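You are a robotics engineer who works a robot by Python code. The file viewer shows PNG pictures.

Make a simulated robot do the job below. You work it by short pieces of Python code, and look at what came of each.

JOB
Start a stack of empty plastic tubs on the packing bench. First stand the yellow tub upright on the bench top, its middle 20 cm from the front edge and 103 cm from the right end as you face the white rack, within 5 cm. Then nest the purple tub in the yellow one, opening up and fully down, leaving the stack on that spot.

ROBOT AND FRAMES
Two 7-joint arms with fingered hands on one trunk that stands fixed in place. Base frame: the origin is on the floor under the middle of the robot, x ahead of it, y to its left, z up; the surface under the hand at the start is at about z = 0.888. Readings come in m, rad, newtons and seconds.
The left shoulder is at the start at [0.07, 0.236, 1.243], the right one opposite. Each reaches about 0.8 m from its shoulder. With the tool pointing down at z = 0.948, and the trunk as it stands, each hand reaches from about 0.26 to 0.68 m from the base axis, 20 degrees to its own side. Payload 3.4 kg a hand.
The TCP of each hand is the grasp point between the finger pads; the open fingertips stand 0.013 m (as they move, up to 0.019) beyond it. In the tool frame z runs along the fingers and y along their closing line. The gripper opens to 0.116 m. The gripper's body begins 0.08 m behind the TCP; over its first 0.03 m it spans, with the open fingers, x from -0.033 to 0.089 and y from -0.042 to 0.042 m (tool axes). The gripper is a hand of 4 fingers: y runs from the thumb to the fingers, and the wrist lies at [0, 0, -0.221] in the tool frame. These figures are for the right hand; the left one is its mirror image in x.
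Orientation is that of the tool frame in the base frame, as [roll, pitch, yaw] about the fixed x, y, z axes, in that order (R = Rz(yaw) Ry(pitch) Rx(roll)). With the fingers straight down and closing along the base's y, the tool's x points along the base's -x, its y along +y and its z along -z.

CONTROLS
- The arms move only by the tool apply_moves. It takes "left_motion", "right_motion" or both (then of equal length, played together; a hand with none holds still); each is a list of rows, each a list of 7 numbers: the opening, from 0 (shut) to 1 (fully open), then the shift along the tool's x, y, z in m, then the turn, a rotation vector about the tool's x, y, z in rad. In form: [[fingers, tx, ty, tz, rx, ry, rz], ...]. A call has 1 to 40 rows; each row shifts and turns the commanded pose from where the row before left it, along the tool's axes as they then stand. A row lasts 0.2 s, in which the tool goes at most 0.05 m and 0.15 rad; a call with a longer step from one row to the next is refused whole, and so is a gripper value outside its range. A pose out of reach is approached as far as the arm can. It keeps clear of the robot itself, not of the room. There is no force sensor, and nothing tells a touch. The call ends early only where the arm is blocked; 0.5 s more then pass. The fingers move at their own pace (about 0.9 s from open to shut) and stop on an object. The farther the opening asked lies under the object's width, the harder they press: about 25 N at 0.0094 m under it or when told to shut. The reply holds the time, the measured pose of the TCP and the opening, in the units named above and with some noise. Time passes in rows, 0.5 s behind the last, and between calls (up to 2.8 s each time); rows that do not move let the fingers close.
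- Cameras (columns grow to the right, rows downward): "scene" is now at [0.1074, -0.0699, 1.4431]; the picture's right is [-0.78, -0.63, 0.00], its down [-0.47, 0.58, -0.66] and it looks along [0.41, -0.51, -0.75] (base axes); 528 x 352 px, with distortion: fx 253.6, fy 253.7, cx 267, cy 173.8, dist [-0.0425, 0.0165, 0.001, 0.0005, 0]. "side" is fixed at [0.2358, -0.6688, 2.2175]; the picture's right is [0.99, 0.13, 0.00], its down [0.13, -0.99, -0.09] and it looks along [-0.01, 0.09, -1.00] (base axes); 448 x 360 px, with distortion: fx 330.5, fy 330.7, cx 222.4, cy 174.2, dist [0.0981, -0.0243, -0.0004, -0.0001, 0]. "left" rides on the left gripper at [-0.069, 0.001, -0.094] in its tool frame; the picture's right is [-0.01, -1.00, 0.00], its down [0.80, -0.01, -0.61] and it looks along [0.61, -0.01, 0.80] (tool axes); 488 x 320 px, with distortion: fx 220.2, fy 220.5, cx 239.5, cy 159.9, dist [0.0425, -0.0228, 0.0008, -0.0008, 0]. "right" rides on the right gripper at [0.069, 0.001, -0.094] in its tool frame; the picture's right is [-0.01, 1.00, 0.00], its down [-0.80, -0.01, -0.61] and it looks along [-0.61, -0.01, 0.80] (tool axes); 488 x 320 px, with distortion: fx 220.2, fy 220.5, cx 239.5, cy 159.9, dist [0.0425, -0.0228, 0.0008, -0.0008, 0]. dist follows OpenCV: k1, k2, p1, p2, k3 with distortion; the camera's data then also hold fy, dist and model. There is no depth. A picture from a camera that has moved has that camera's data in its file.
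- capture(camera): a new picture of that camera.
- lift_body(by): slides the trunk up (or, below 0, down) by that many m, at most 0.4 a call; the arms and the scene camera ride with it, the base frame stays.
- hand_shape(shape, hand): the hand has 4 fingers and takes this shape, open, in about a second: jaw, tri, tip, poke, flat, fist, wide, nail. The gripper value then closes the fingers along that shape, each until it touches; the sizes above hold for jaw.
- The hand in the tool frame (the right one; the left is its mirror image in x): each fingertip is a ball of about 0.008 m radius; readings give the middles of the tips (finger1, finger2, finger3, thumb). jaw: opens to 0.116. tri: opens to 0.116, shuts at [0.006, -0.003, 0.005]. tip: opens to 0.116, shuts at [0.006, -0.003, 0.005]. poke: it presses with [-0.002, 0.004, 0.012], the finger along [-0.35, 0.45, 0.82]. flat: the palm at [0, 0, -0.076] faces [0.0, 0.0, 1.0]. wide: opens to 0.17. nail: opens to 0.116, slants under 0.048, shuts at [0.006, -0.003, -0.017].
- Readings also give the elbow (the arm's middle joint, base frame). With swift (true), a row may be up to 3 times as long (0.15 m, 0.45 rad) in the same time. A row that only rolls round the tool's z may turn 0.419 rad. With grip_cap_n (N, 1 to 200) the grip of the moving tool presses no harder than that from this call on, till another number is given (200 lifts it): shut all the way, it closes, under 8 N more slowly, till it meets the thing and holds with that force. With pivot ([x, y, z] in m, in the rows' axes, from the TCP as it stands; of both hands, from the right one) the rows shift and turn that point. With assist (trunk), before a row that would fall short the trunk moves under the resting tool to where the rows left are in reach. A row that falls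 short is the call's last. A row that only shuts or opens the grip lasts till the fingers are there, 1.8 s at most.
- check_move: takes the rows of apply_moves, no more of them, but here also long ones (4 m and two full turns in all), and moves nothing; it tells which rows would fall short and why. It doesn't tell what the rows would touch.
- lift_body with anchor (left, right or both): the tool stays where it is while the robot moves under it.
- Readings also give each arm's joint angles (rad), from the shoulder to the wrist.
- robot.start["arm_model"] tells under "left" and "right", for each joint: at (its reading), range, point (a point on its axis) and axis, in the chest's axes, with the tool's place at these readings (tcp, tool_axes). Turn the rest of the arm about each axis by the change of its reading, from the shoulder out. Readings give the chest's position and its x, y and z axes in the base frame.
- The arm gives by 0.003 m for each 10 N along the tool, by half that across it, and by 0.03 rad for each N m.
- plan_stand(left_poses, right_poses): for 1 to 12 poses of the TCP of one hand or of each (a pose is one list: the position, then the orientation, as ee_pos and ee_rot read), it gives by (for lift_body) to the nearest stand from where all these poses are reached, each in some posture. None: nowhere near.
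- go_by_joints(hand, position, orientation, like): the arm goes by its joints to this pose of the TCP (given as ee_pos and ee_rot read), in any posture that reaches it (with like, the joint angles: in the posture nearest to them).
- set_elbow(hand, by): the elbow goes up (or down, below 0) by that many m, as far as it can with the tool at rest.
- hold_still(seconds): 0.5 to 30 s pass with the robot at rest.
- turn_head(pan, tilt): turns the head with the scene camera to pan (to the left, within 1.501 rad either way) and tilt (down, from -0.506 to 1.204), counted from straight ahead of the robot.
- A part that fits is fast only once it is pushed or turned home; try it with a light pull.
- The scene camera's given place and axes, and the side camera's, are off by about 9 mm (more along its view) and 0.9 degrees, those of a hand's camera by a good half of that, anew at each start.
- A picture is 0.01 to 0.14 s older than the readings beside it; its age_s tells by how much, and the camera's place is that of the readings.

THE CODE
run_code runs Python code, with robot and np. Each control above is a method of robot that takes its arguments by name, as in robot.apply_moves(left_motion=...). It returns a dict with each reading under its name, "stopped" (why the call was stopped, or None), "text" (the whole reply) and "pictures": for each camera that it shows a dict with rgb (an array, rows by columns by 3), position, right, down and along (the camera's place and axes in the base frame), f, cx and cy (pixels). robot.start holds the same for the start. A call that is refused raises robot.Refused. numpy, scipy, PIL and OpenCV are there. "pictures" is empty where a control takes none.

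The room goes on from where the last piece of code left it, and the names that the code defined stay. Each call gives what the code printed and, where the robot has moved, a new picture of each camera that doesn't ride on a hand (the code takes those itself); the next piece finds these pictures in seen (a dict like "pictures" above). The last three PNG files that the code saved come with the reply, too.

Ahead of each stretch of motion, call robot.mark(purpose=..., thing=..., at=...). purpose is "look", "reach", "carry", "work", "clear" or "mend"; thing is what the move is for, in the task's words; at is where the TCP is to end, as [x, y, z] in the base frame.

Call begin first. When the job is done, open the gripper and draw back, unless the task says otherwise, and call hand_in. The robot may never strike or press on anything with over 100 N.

Request:
begin()

```text
The code runs in /workdir/runs/start0.
time_s: 0.0
left_ee_pos: [0.4119, -0.0183, 1.318]
left_ee_rot: [3.138, -0.001, -3.141]
left_gripper_width: 0.1158
left_shape: jaw
left_fingertips: [[-0.0197, 0.0656, 0.0054], [0.0186, 0.0668, 0.0052], [0.0191, -0.0659, 0.0047], [-0.0187, -0.0665, 0.0044]]
left_joint angles: [2.157, 0.082, -1.367, 1.148, -1.096, 2.005, -0.335]
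left_elbow: [0.2952, 0.2307, 1.3987]
right_ee_pos: [0.3403, -0.4564, 1.2419]
right_ee_rot: [-3.141, -0.001, -3.14]
right_gripper_width: 0.116
right_shape: jaw
right_fingertips: [[0.0187, 0.0655, 0.0044], [-0.0188, 0.0667, 0.0051], [-0.0194, -0.0659, 0.0049], [0.0189, -0.0662, 0.0049]]
right_joint angles: [0.354, 2.271, -0.161, 1.77, -0.876, 1.674, 1.621]
right_elbow: [0.0374, -0.4493, 1.4157]
trunk travel left (down, up): [-0.75, 0.19]
chest position: [0.0015, -0.0018, 1.2436]
chest axes: [[1.0, 0.0002, -0.002], [-0.0002, 1.0, 0.0016], [0.002, -0.0016, 1.0]]
head pan, tilt: [-0.892, 0.846]
at 0 s; pictures: scene, side
```

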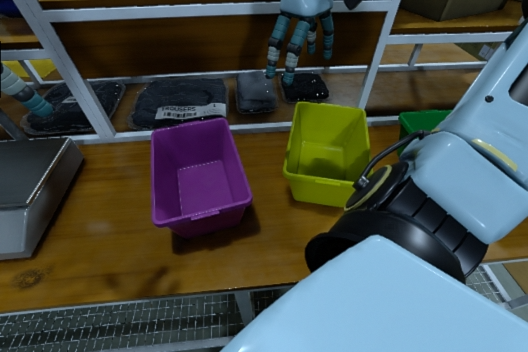

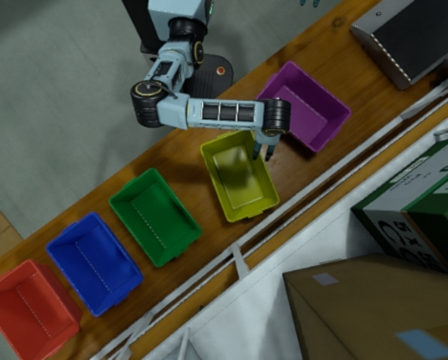

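```python
import numpy as np, cv2
from PIL import Image
print(robot.start.keys())
for k,v in robot.start['pictures'].items():
    print(k,{a:(b if a!='rgb' else b.shape) for a,b in v.items()})
print(robot.start['arm_model'])
def up(p,name,s=3,box=None):
    im=p['rgb'] if isinstance(p,dict) else p
    if box: im=im[box[1]:box[3],box[0]:box[2]]
    Image.fromarray(cv2.resize(im,None,fx=s,fy=s,interpolation=cv2.INTER_CUBIC)).save(name)
P0=robot.start['pictures']
up(P0['scene'],'scene0.png'); up(P0['side'],'side0.png')
```

```text
dict_keys(['stopped', 'text', 'time_s', 'left_ee_pos', 'left_ee_rot', 'left_gripper_width', 'left_shape', 'left_fingertips', 'left_joint angles', 'left_elbow', 'right_ee_pos', 'right_ee_rot', 'right_gripper_width', 'right_shape', 'right_fingertips', 'right_joint angles', 'right_elbow', 'trunk travel left (down, up)', 'chest position', 'chest axes', 'head pan, tilt', 'pictures', 'arm_model'])
scene {'position': array([ 0.1074, -0.0699,  1.4431]), 'right': array([-7.785e-01, -6.276e-01,  5.000e-04]), 'down': array([-0.4714,  0.5841, -0.6608]), 'along': array([ 0.4144, -0.5147, -0.7506]), 'f': 253.6, 'cx': 267.0, 'cy': 173.8, 'fy': 253.7, 'dist': array([-0.0425,  0.0165,  0.001 ,  0.0005,  0.    ]), 'model': 'radial', 'age_s': 0.04, 'rgb': (352, 528, 3)}
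right {'position': array([ 0.271 , -0.4563,  1.3369]), 'right': array([0.009, 1.   , 0.001]), 'down': array([ 0.7948, -0.0078,  0.607 ]), 'along': array([ 0.6069, -0.0048, -0.7948]), 'f': 220.2, 'cx': 239.5, 'cy': 159.9, 'fy': 220.5, 'dist': array([ 0.0425, -0.0228,  0.0008, -0.0008,  0.    ]), 'model': 'radial', 'age_s': 0.047, 'rgb': (320, 488, 3)}
left {'position': array([ 0.4801, -0.0176,  1.4113]), 'right': array([ 9.9e-03, -1.0e+00, -9.0e-04]), 'down': array([-0.7956, -0.0084,  0.6058]), 'along': array([-0.6058, -0.0053, -0.7957]), 'f': 220.2, 'cx': 239.5, 'cy': 159.9, 'fy': 220.5, 'dist': array([ 0.0425, -0.0228,  0.0008, -0.0008,  0.    ]), 'model': 'radial', 'age_s': 0.03, 'rgb': (320, 488, 3)}
side {'position': array([ 0.2358, -0.6688,  2.2175]), 'right': array([0.992, 0.126, 0.   ]), 'down': array([ 0.1255, -0.9882, -0.0878]), 'along': array([-0.0111,  0.0871, -0.9961]), 'f': 330.5, 'cx': 222.4, 'cy': 174.2, 'fy': 330.7, 'dist': array([ 0.0981, -0.0243, -0.0004, -0.0001,  0.    ]), 'model': 'radial', 'age_s': 0.023, 'rgb': (360, 448, 3)}
{'left': {'at': [2.15775, 0.08221, -1.36589, 1.1479, -1.09554, 2.00521, -0.3358], 'range': [[-1.15192, 2.96706], [-0.40143, 2.56563], [-2.56563, 2.56563], [0.03491, 2.51327], [-2.86234, 2.86234], [-2.00713, 2.00713], [-3.00197, 3.00197]], 'point': [[0.0675, 0.1712, 0.0], [0.0675, 0.2381, -0.0002], [0.1355, 0.2449, 0.0453], [0.2929, 0.2328, 0.1574], [0.344, 0.1634, 0.2105], [0.4055, -0.0132, 0.2979], [0.4057, -0.0133, 0.2429]], 'axis': [[0.0, -1.0, 0.0016], [-0.5555, 0.0013, 0.8315], [-0.8287, -0.083, -0.5534], [0.5577, -0.2041, -0.8045], [-0.298, 0.8554, -0.4236], [0.944, 0.3299, 0.002], [-0.0029, 0.0022, 1.0]], 'slides': [False, False, False, False, False, False, False], 'tcp': [0.4062, -0.0137, 0.0765], 'tool_axes': [[-1.0,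 -0.0004, -0.0029], [-0.0004, 1.0, -0.0022], [0.0029, -0.0022, -1.0]]}, 'right': {'at': [0.35378, 2.27032, -0.16005, 1.77029, -0.87668, 1.67307, 1.62124], 'range': [[-1.15192, 2.96706], [-0.40143, 2.56563], [-2.56563, 2.56563], [0.03491, 2.51327], [-2.86234, 2.86234], [-2.00713, 2.00713], [-3.00197, 3.00197]], 'point': [[0.0675, -0.1672, 0.0005], [0.0675, -0.2341, 0.0006], [0.0491, -0.2968, 0.0502], [0.0339, -0.446, 0.1726], [0.1296, -0.4631, 0.2011], [0.3345, -0.4525, 0.2229], [0.3347, -0.4527, 0.1679]], 'axis': [[0.0, -1.0, 0.0016], [-0.9374, -0.0006, -0.3483], [-0.2242, -0.7642, 0.6048], [-0.1138, 0.6369, 0.7625], [0.9931, 0.0512, 0.1054], [-0.0512, 0.9987, -0.0028], [0.0035, -0.0026, -1.0]], 'slides': [False, False, False, False, False, False, False], 'tcp': [0.3353, -0.4531, 0.0015], 'tool_axes': [[-1.0, -0.0007, -0.0035], [-0.0007, 1.0, -0.0026], [0.0035, -0.0026, -1.0]]}}
at 0 s; pictures: scene0.png, side0.png
```

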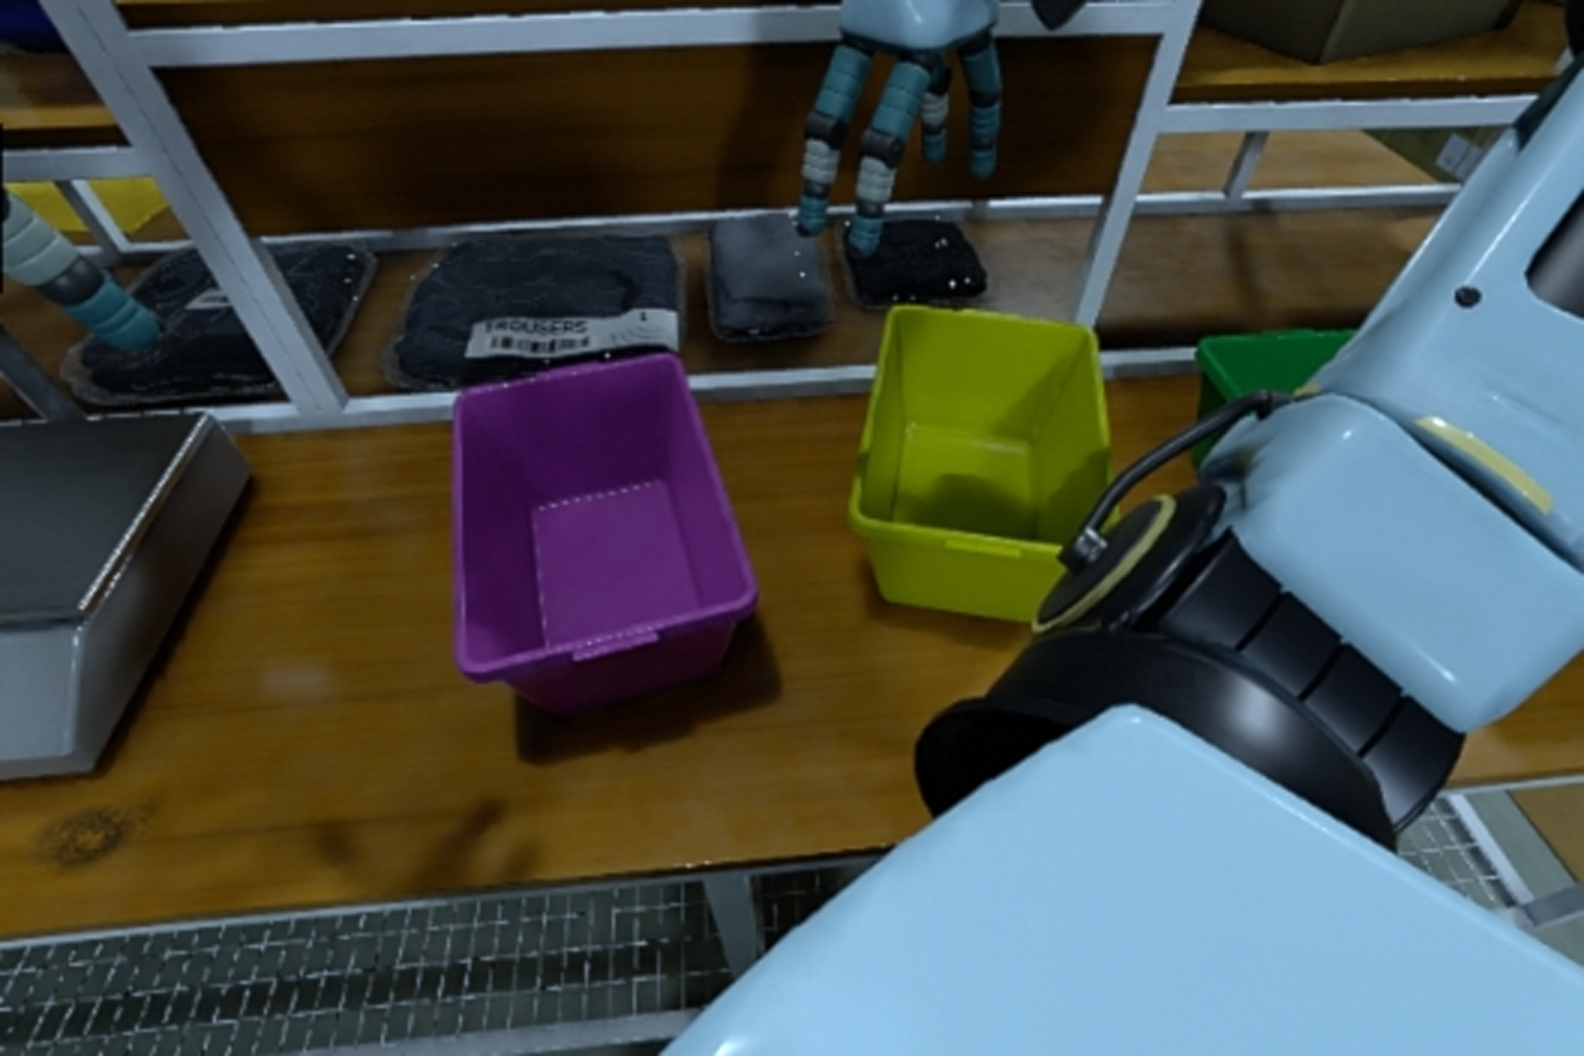

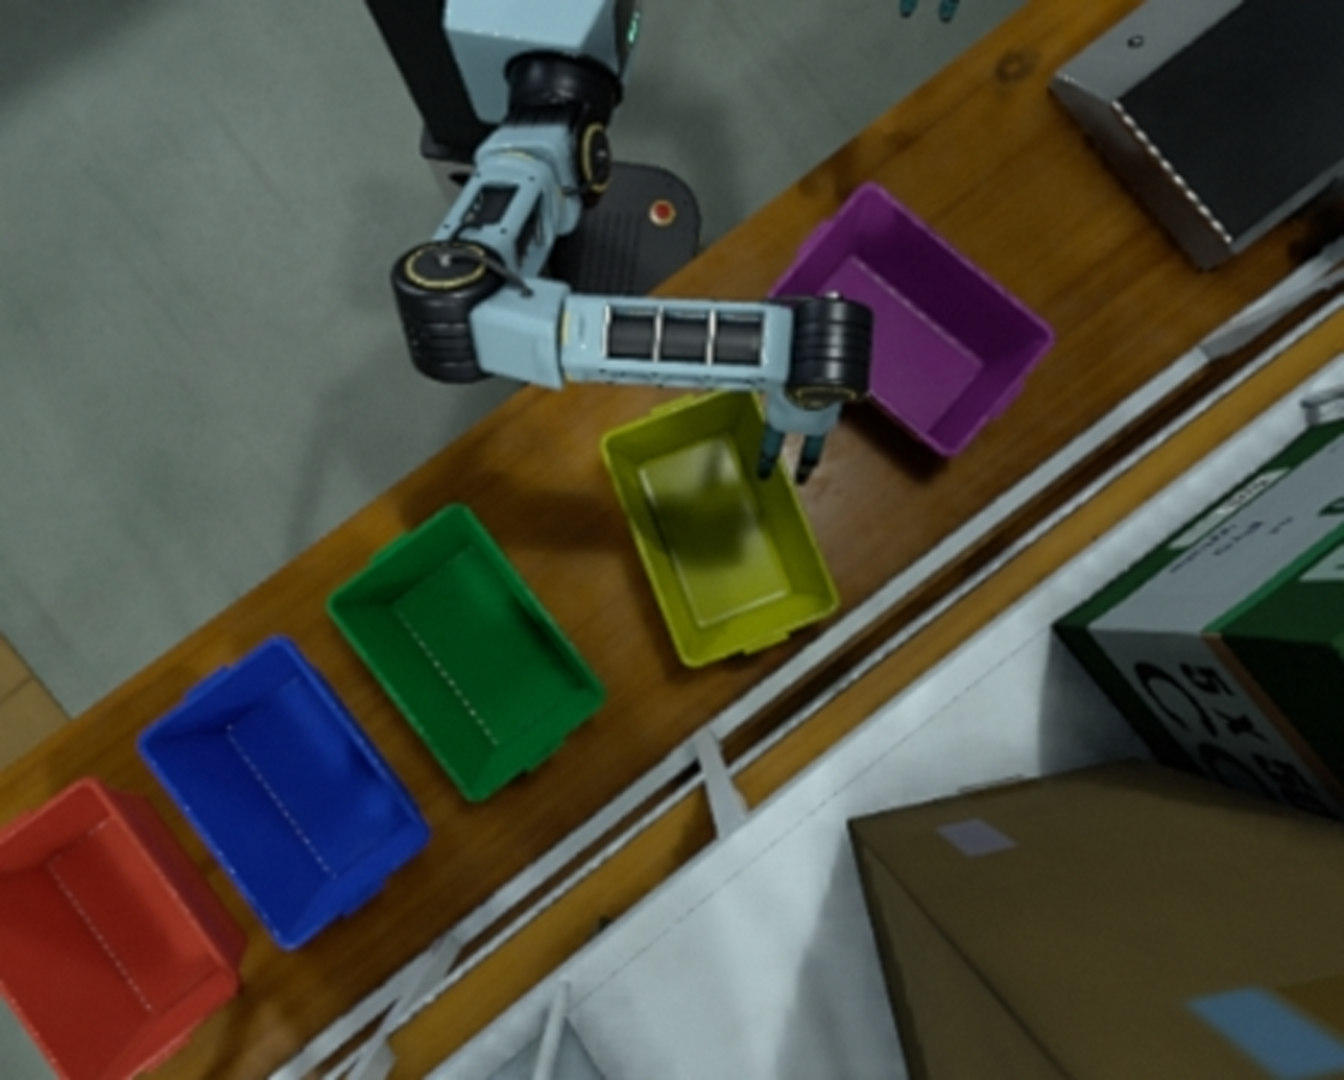

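```python
up(P0['right'],'r0.png'); up(P0['left'],'l0.png')
def K(p): return np.array([[p['f'],0,p['cx']],[0,p.get('fy',p['f']),p['cy']],[0,0,1.]])
def Rm(p): return np.stack([p['right'],p['down'],p['along']],1)
def ray(p,u,v):
    x=cv2.undistortPointsIter(np.array([[[u,v]]],float),K(p),np.array(p['dist'],float),None,None,(3,100,1e-10)).ravel()
    d=Rm(p)@np.array([x[0],x[1],1]); return d/np.linalg.norm(d)
def onz(p,u,v,z):
    d=ray(p,u,v); o=np.array(p['position']); return o+d*(z-o[2])/d[2]
def proj(p,X):
    X=np.atleast_2d(X).astype(float)
    c=(X-p['position'])@Rm(p)
    uv,_=cv2.projectPoints(c,np.zeros(3),np.zeros(3),K(p),np.array(p['dist'],float))
    return uv.reshape(-1,2)
def tri(obs):
    A=np.zeros((3,3));b=np.zeros(3)
    for p,u,v in obs:
        d=ray(p,u,v);M=np.eye(3)-np.outer(d,d);A+=M;b+=M@p['position']
    X=np.linalg.solve(A,b)
    return X,[np.round(proj(p,X)[0]-[u,v],1) for p,u,v in obs]
def d3(x,s=3): return (x+0.5)/s-0.5
S,C=P0['side'],P0['scene']
np.set_printoptions(precision=4,suppress=True)
print('front edge side');
for u,v in [(0,772),(70,718),(300,553),(520,392),(700,255),(1030,2)]: print(onz(S,d3(u),d3(v),0.888))
print('front edge scene')
for u,v in [(0,945),(400,899),(700,868),(885,848),(1450,790),(1580,775)]: print(onz(C,d3(u),d3(v),0.888))
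print('purple')
for a,b in [((870,180),(462,680)),((1057,338),(455,392)),((947,459),(680,350))]:
    print(tri([(S,d3(a[0]),d3(a[1])),(C,d3(b[0]),d3(b[1]))]))
print('yellow')
for a,b in [((840,608),(890,305)),((690,668),(1095,325))]:
    print(tri([(S,d3(a[0]),d3(a[1])),(C,d3(b[0]),d3(b[1]))]))
print('knot',tri([(S,d3(1014),d3(66)),(C,d3(92),d3(835))]))
```

```text
front edge side
[-0.5784 -0.9724  0.888 ]
[-0.5077 -0.8972  0.888 ]
[-0.2582 -0.6529  0.888 ]
[-0.001  -0.4002  0.888 ]
[ 0.2177 -0.1812  0.888 ]
[0.6202 0.2167 0.888 ]
front edge scene
[0.5949 0.1752 0.888 ]
[ 0.4129 -0.01    0.888 ]
[ 0.2677 -0.1556  0.888 ]
[ 0.175 -0.248  0.888]
[-0.1362 -0.5488  0.888 ]
[-0.2128 -0.6252  0.888 ]
purple
(array([ 0.4128, -0.1197,  1.0368]), [array([-0.1,  0.1]), array([-0.2, -0. ])])
(array([ 0.6592, -0.2827,  1.0306]), [array([ 0.5, -0.4]), array([0.9, 0.2])])
(array([ 0.5464, -0.4444,  1.0327]), [array([ 0.7, -0.4]), array([1.1, 0.3])])
yellow
(array([ 0.4448, -0.6363,  1.0233]), [array([ 1.7, -0.5]), array([2. , 0.6])])
(array([ 0.274 , -0.7313,  1.0247]), [array([ 1.1, -0.1]), array([1.4, 0.4])])
knot (array([0.5982, 0.1025, 0.922 ]), [array([-0.6,  1. ]), array([-2.5,  0.4])])
at 0 s; pictures: r0.png, l0.png
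```

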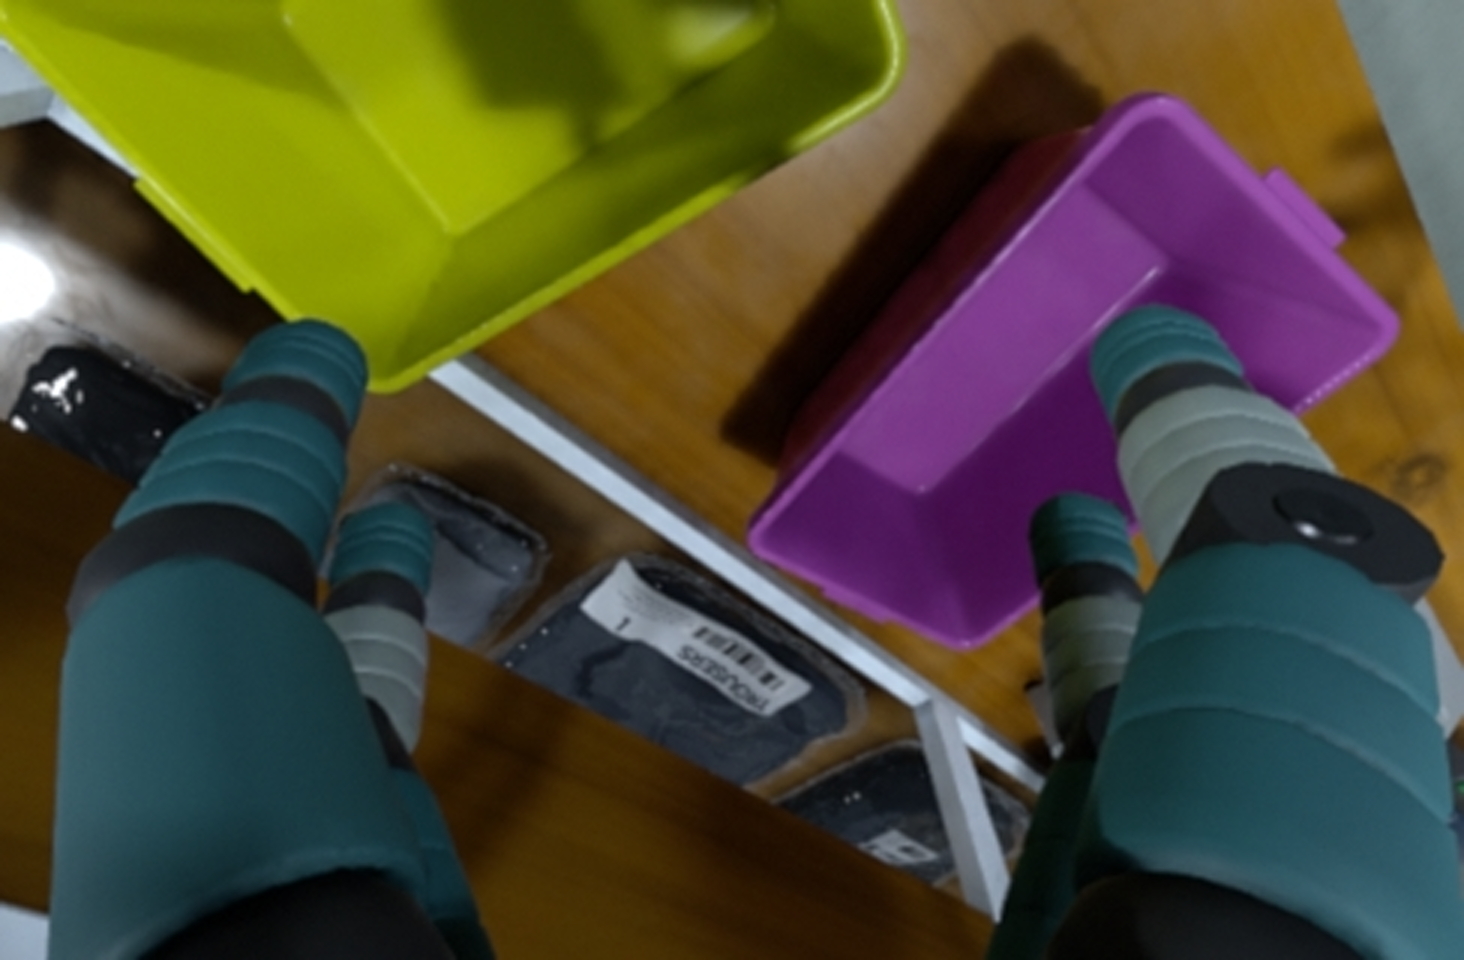

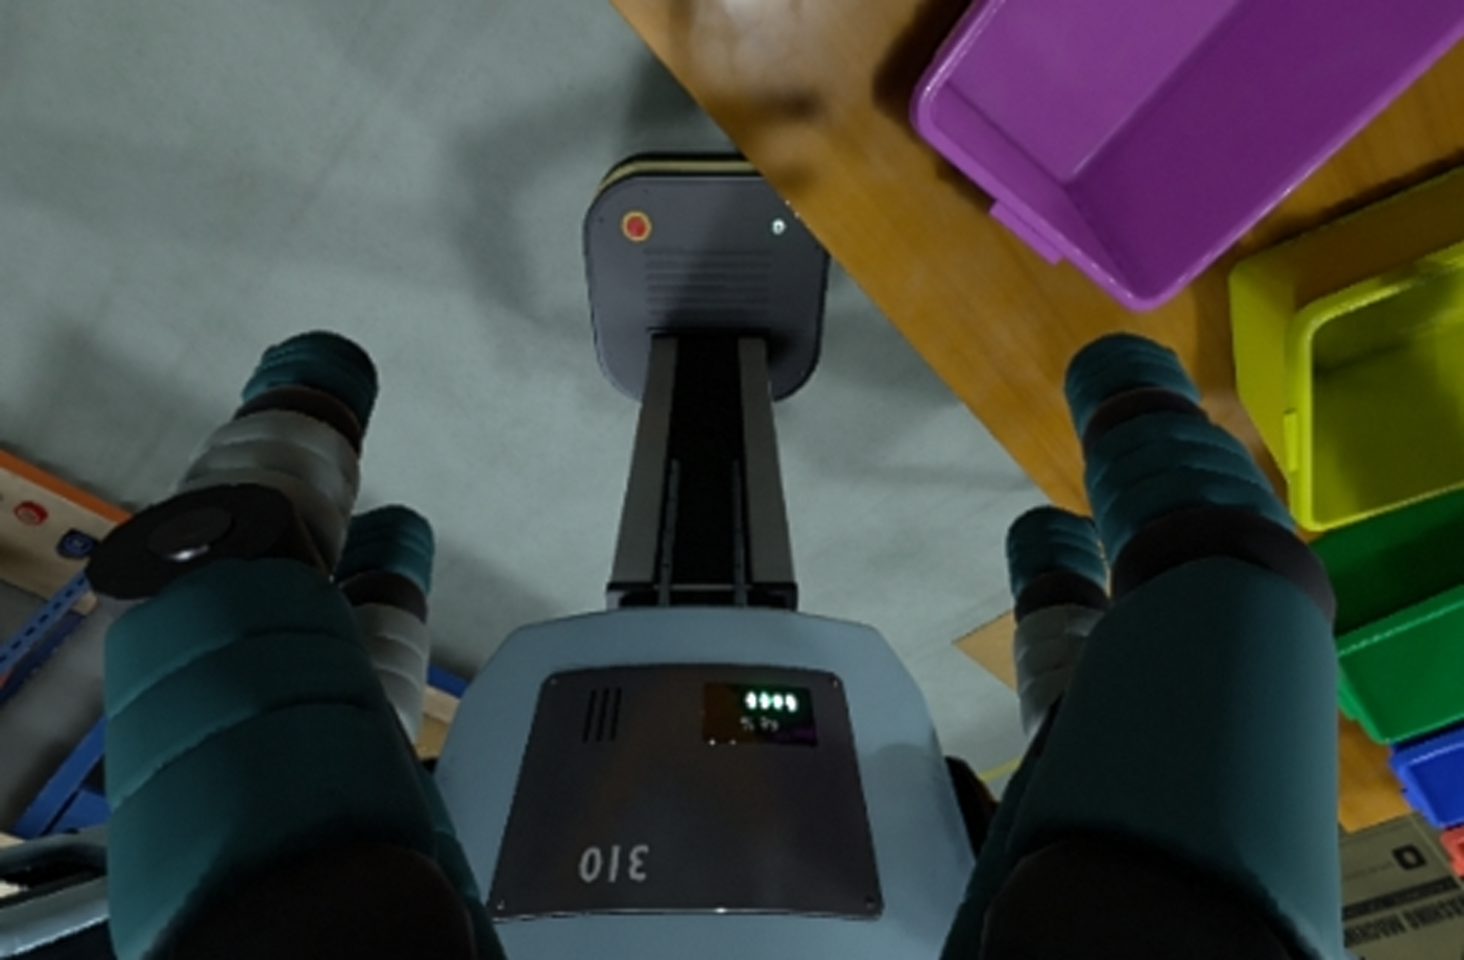

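```python
L,R=P0['left'],P0['right']
up(L,'l0c.png',10,(400,200,488,320))
for u,v in [(1345,832),(1380,822),(1410,812)]: print(onz(L,d3(u),d3(v),0.888))
print('front edge left')
for u,v in [(612,0),(760,172),(900,335),(1050,500)]: print(onz(L,d3(u),d3(v),0.888))
print('front edge right')
for u,v in [(1337,0),(1400,175),(1462,340)]: print(onz(R,d3(u),d3(v),0.888))
up(S,'s0c.png',8,(0,220,140,360))
```

```text
[-0.6194 -1.0406  0.888 ]
[-0.587 -1.079  0.888]
[-0.5559 -1.1086  0.888 ]
front edge left
[0.4641 0.0507 0.888 ]
[ 0.3651 -0.048   0.888 ]
[ 0.2387 -0.1729  0.888 ]
[ 0.0609 -0.3549  0.888 ]
front edge right
[ 0.2871 -0.1188  0.888 ]
[ 0.3773 -0.031   0.888 ]
[0.49   0.0821 0.888 ]
at 0 s; pictures: l0c.png, s0c.png
```

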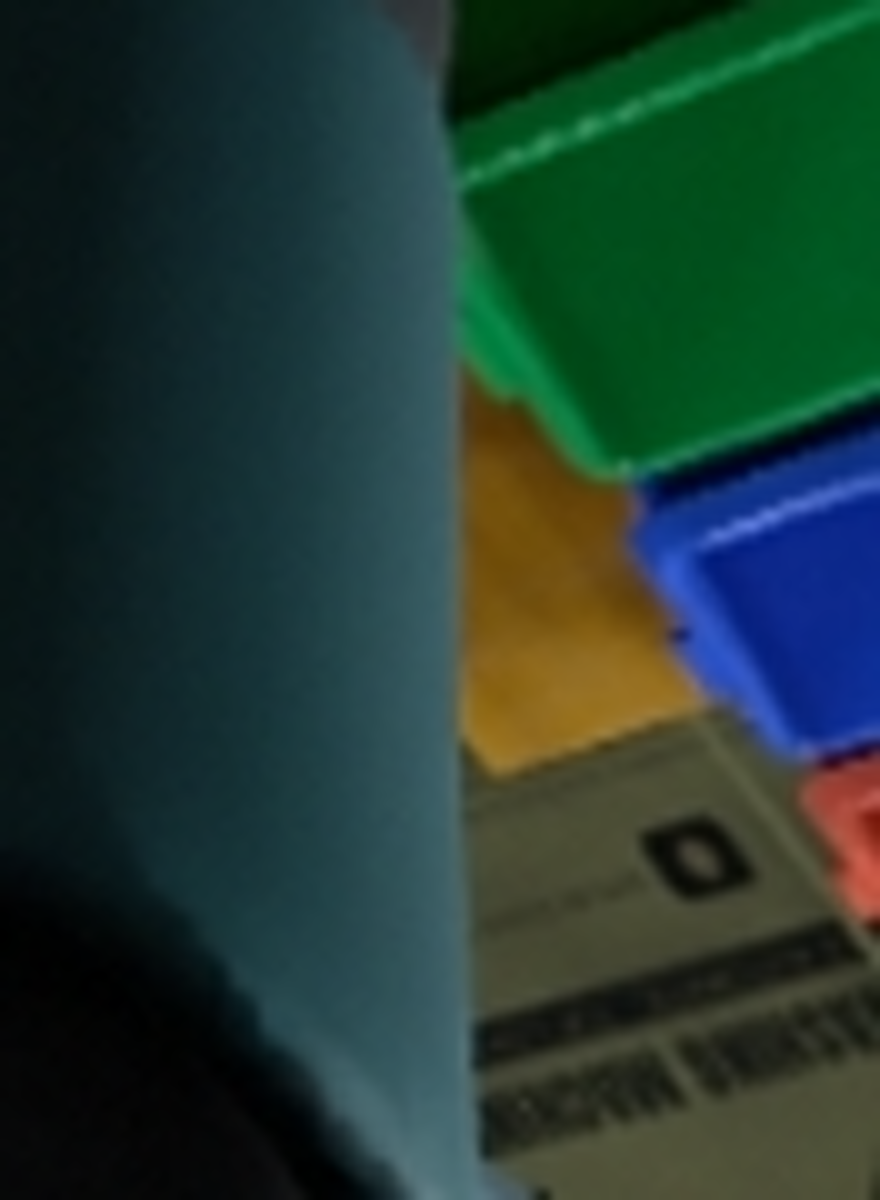

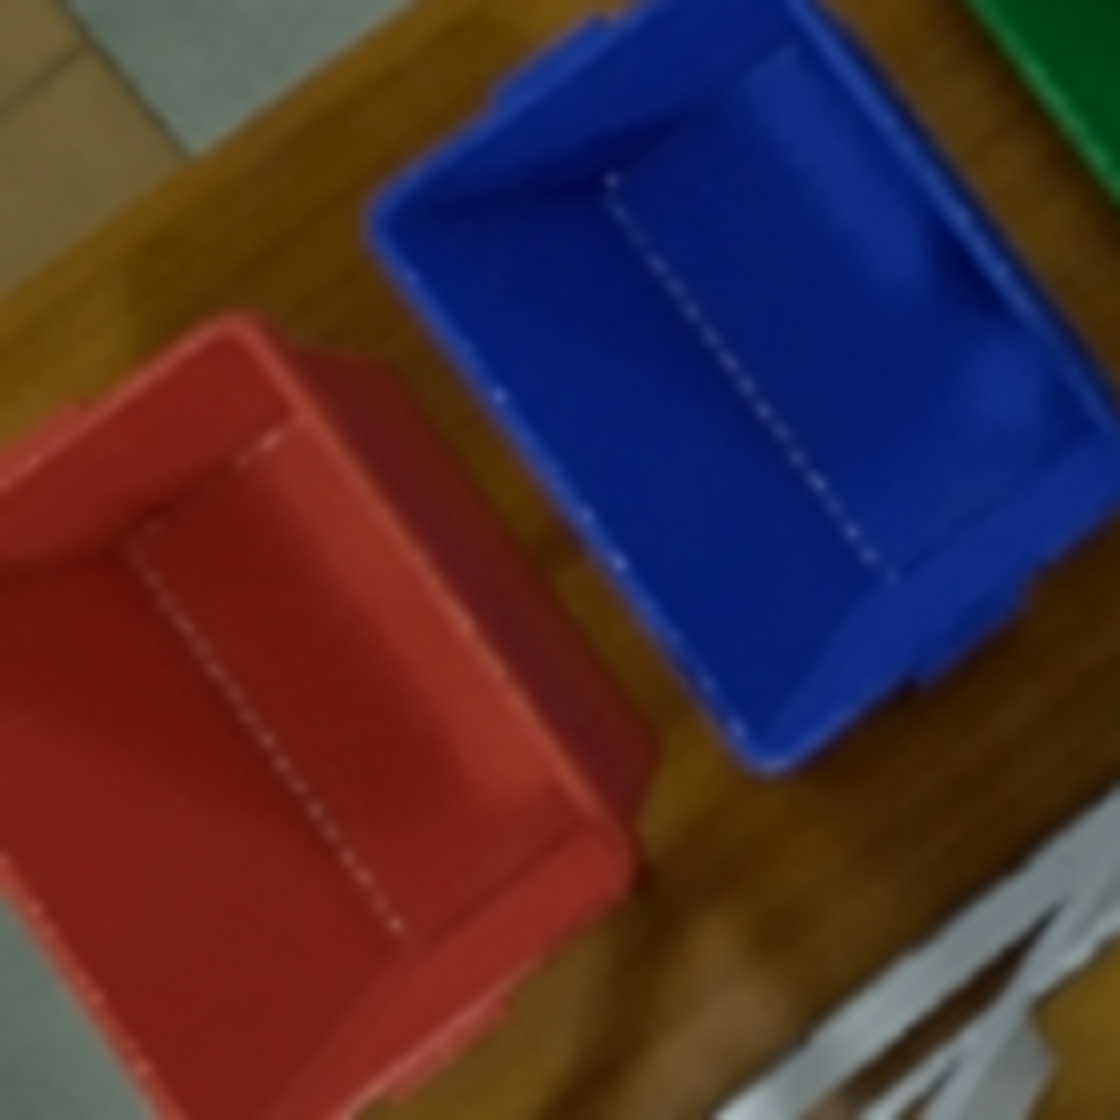

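```python
up(C,'a.png',9,(140,105,265,250))
up(L,'b.png',7,(295,0,488,190))
up(R,'c.png',6,(230,10,480,230))
```

```text
at 0 s; pictures: a.png, b.png, c.png
```

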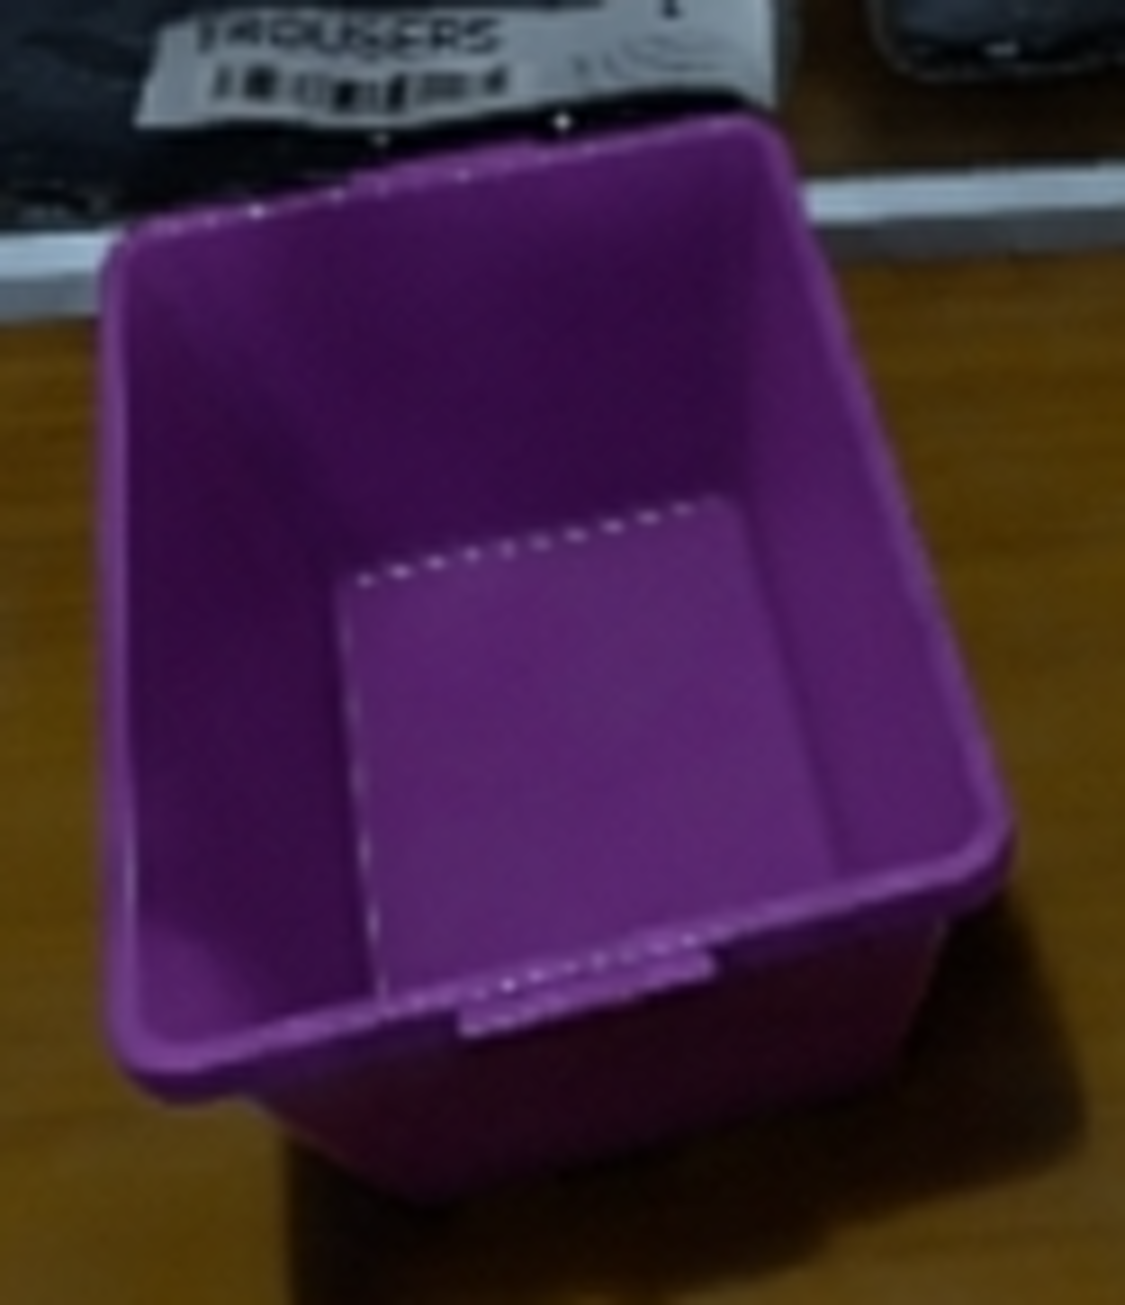

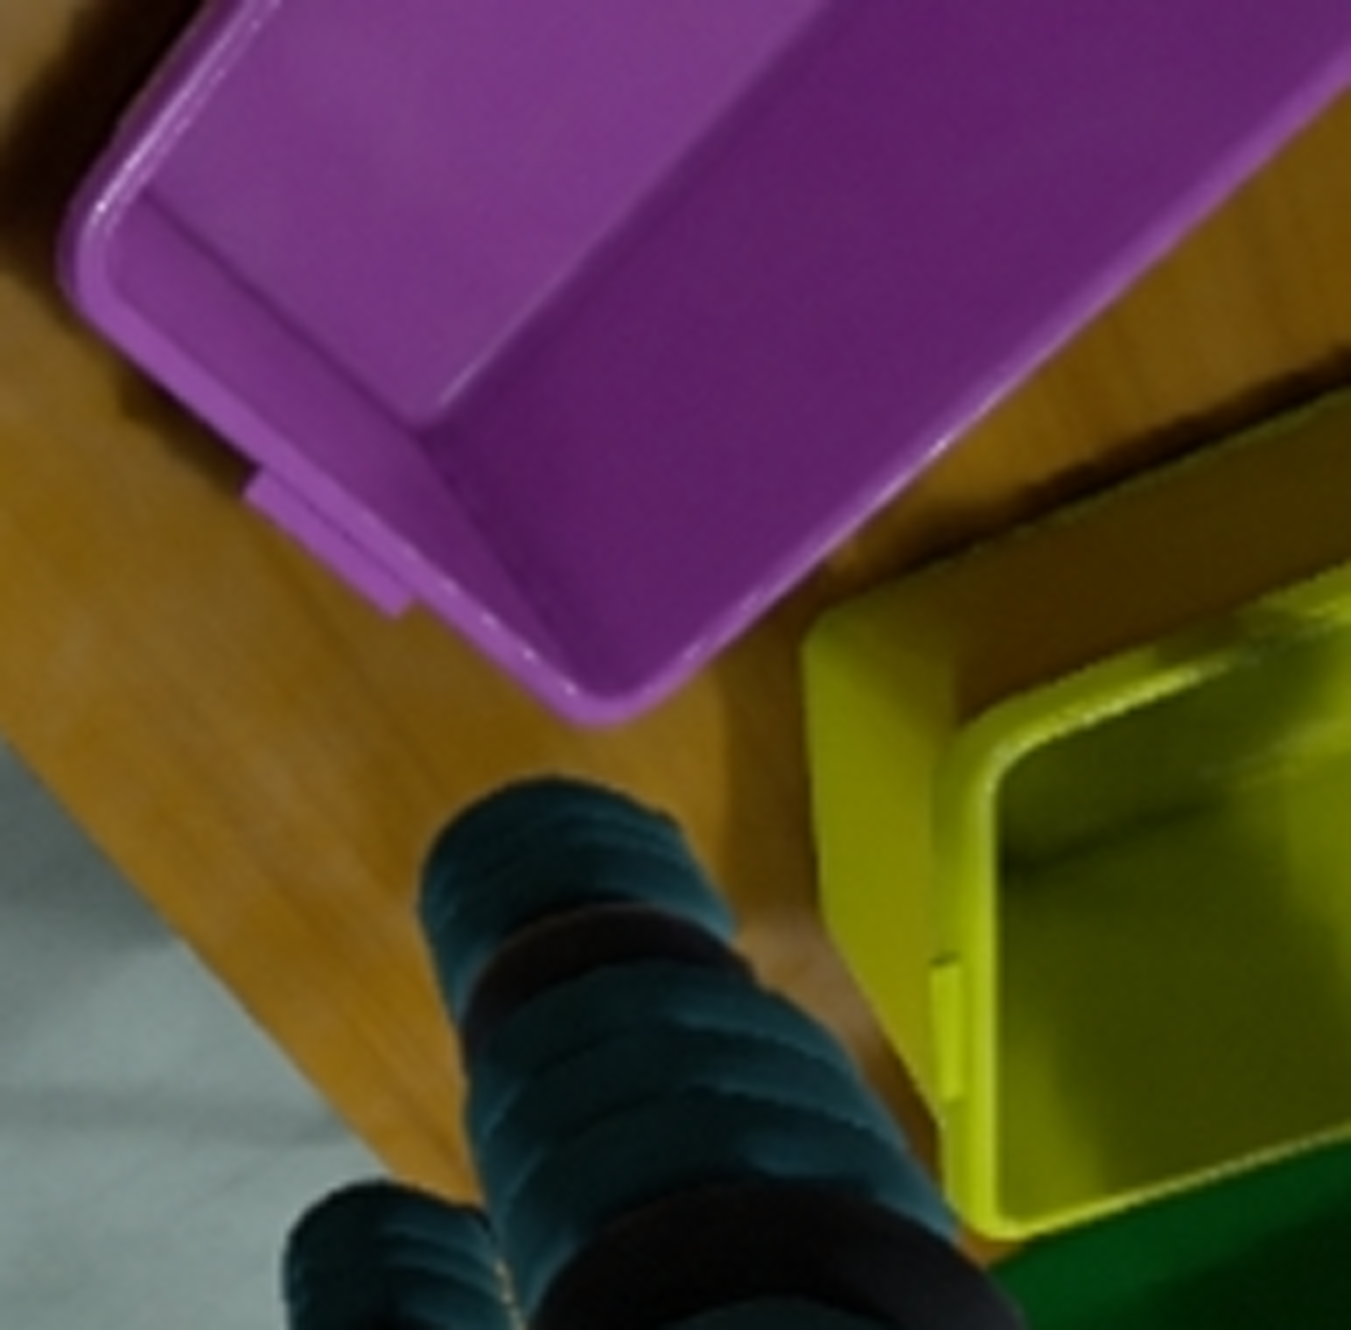

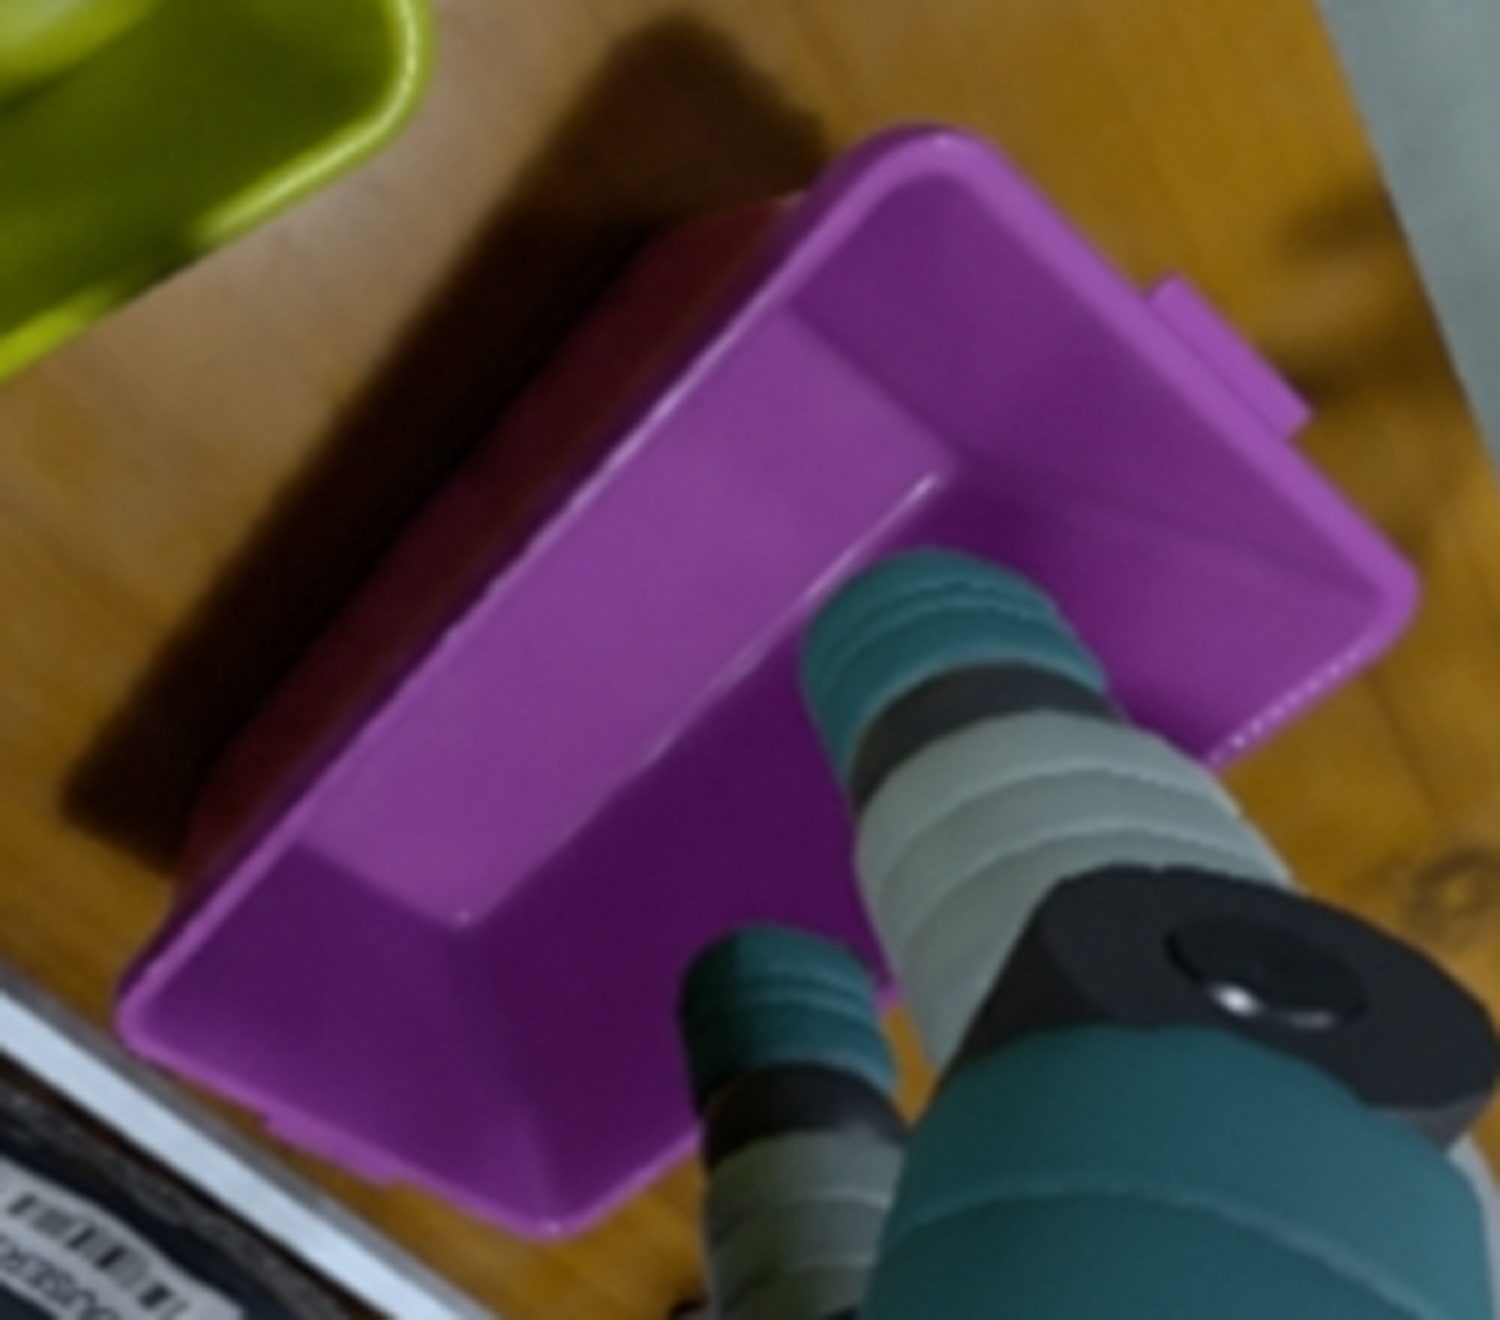

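```python
robot.mark(purpose="look",thing="right end of the packing bench",at=list(robot.start['right_ee_pos']))
r=robot.turn_head(pan=-1.45,tilt=0.8)
print(r['text'])
C1=robot.capture(camera='scene')['pictures']['scene']
up(C1,'scene1.png')
```

```text
time_s: 1.4
left_ee_pos: [0.4119, -0.0185, 1.318]
left_ee_rot: [3.138, -0.001, -3.141]
left_gripper_width: 0.1158
left_shape: jaw
left_fingertips: [[-0.0197, 0.0656, 0.0054], [0.0186, 0.0668, 0.0052], [0.0191, -0.0659, 0.0047], [-0.0187, -0.0665, 0.0044]]
left_joint angles: [2.157, 0.08, -1.367, 1.145, -1.096, 2.007, -0.337]
left_elbow: [0.2973, 0.2325, 1.4018]
right_ee_pos: [0.3404, -0.4561, 1.242]
right_ee_rot: [3.14, -0.003, -3.14]
right_gripper_width: 0.116
right_shape: jaw
right_fingertips: [[0.0187, 0.0655, 0.0044], [-0.0188, 0.0667, 0.0051], [-0.0194, -0.0659, 0.0049], [0.0189, -0.0662, 0.0049]]
right_joint angles: [0.351, 2.271, -0.157, 1.768, -0.874, 1.674, 1.621]
right_elbow: [0.0374, -0.4493, 1.4157]
trunk travel left (down, up): [-0.75, 0.19]
chest position: [0.0015, -0.0018, 1.2436]
chest axes: [[1.0, 0.0, -0.002], [0.0, 1.0, 0.0016], [0.002, -0.0016, 1.0]]
head pan, tilt: [-1.449, 0.799]
at 1 s; pictures: scene, side, scene1.png
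```

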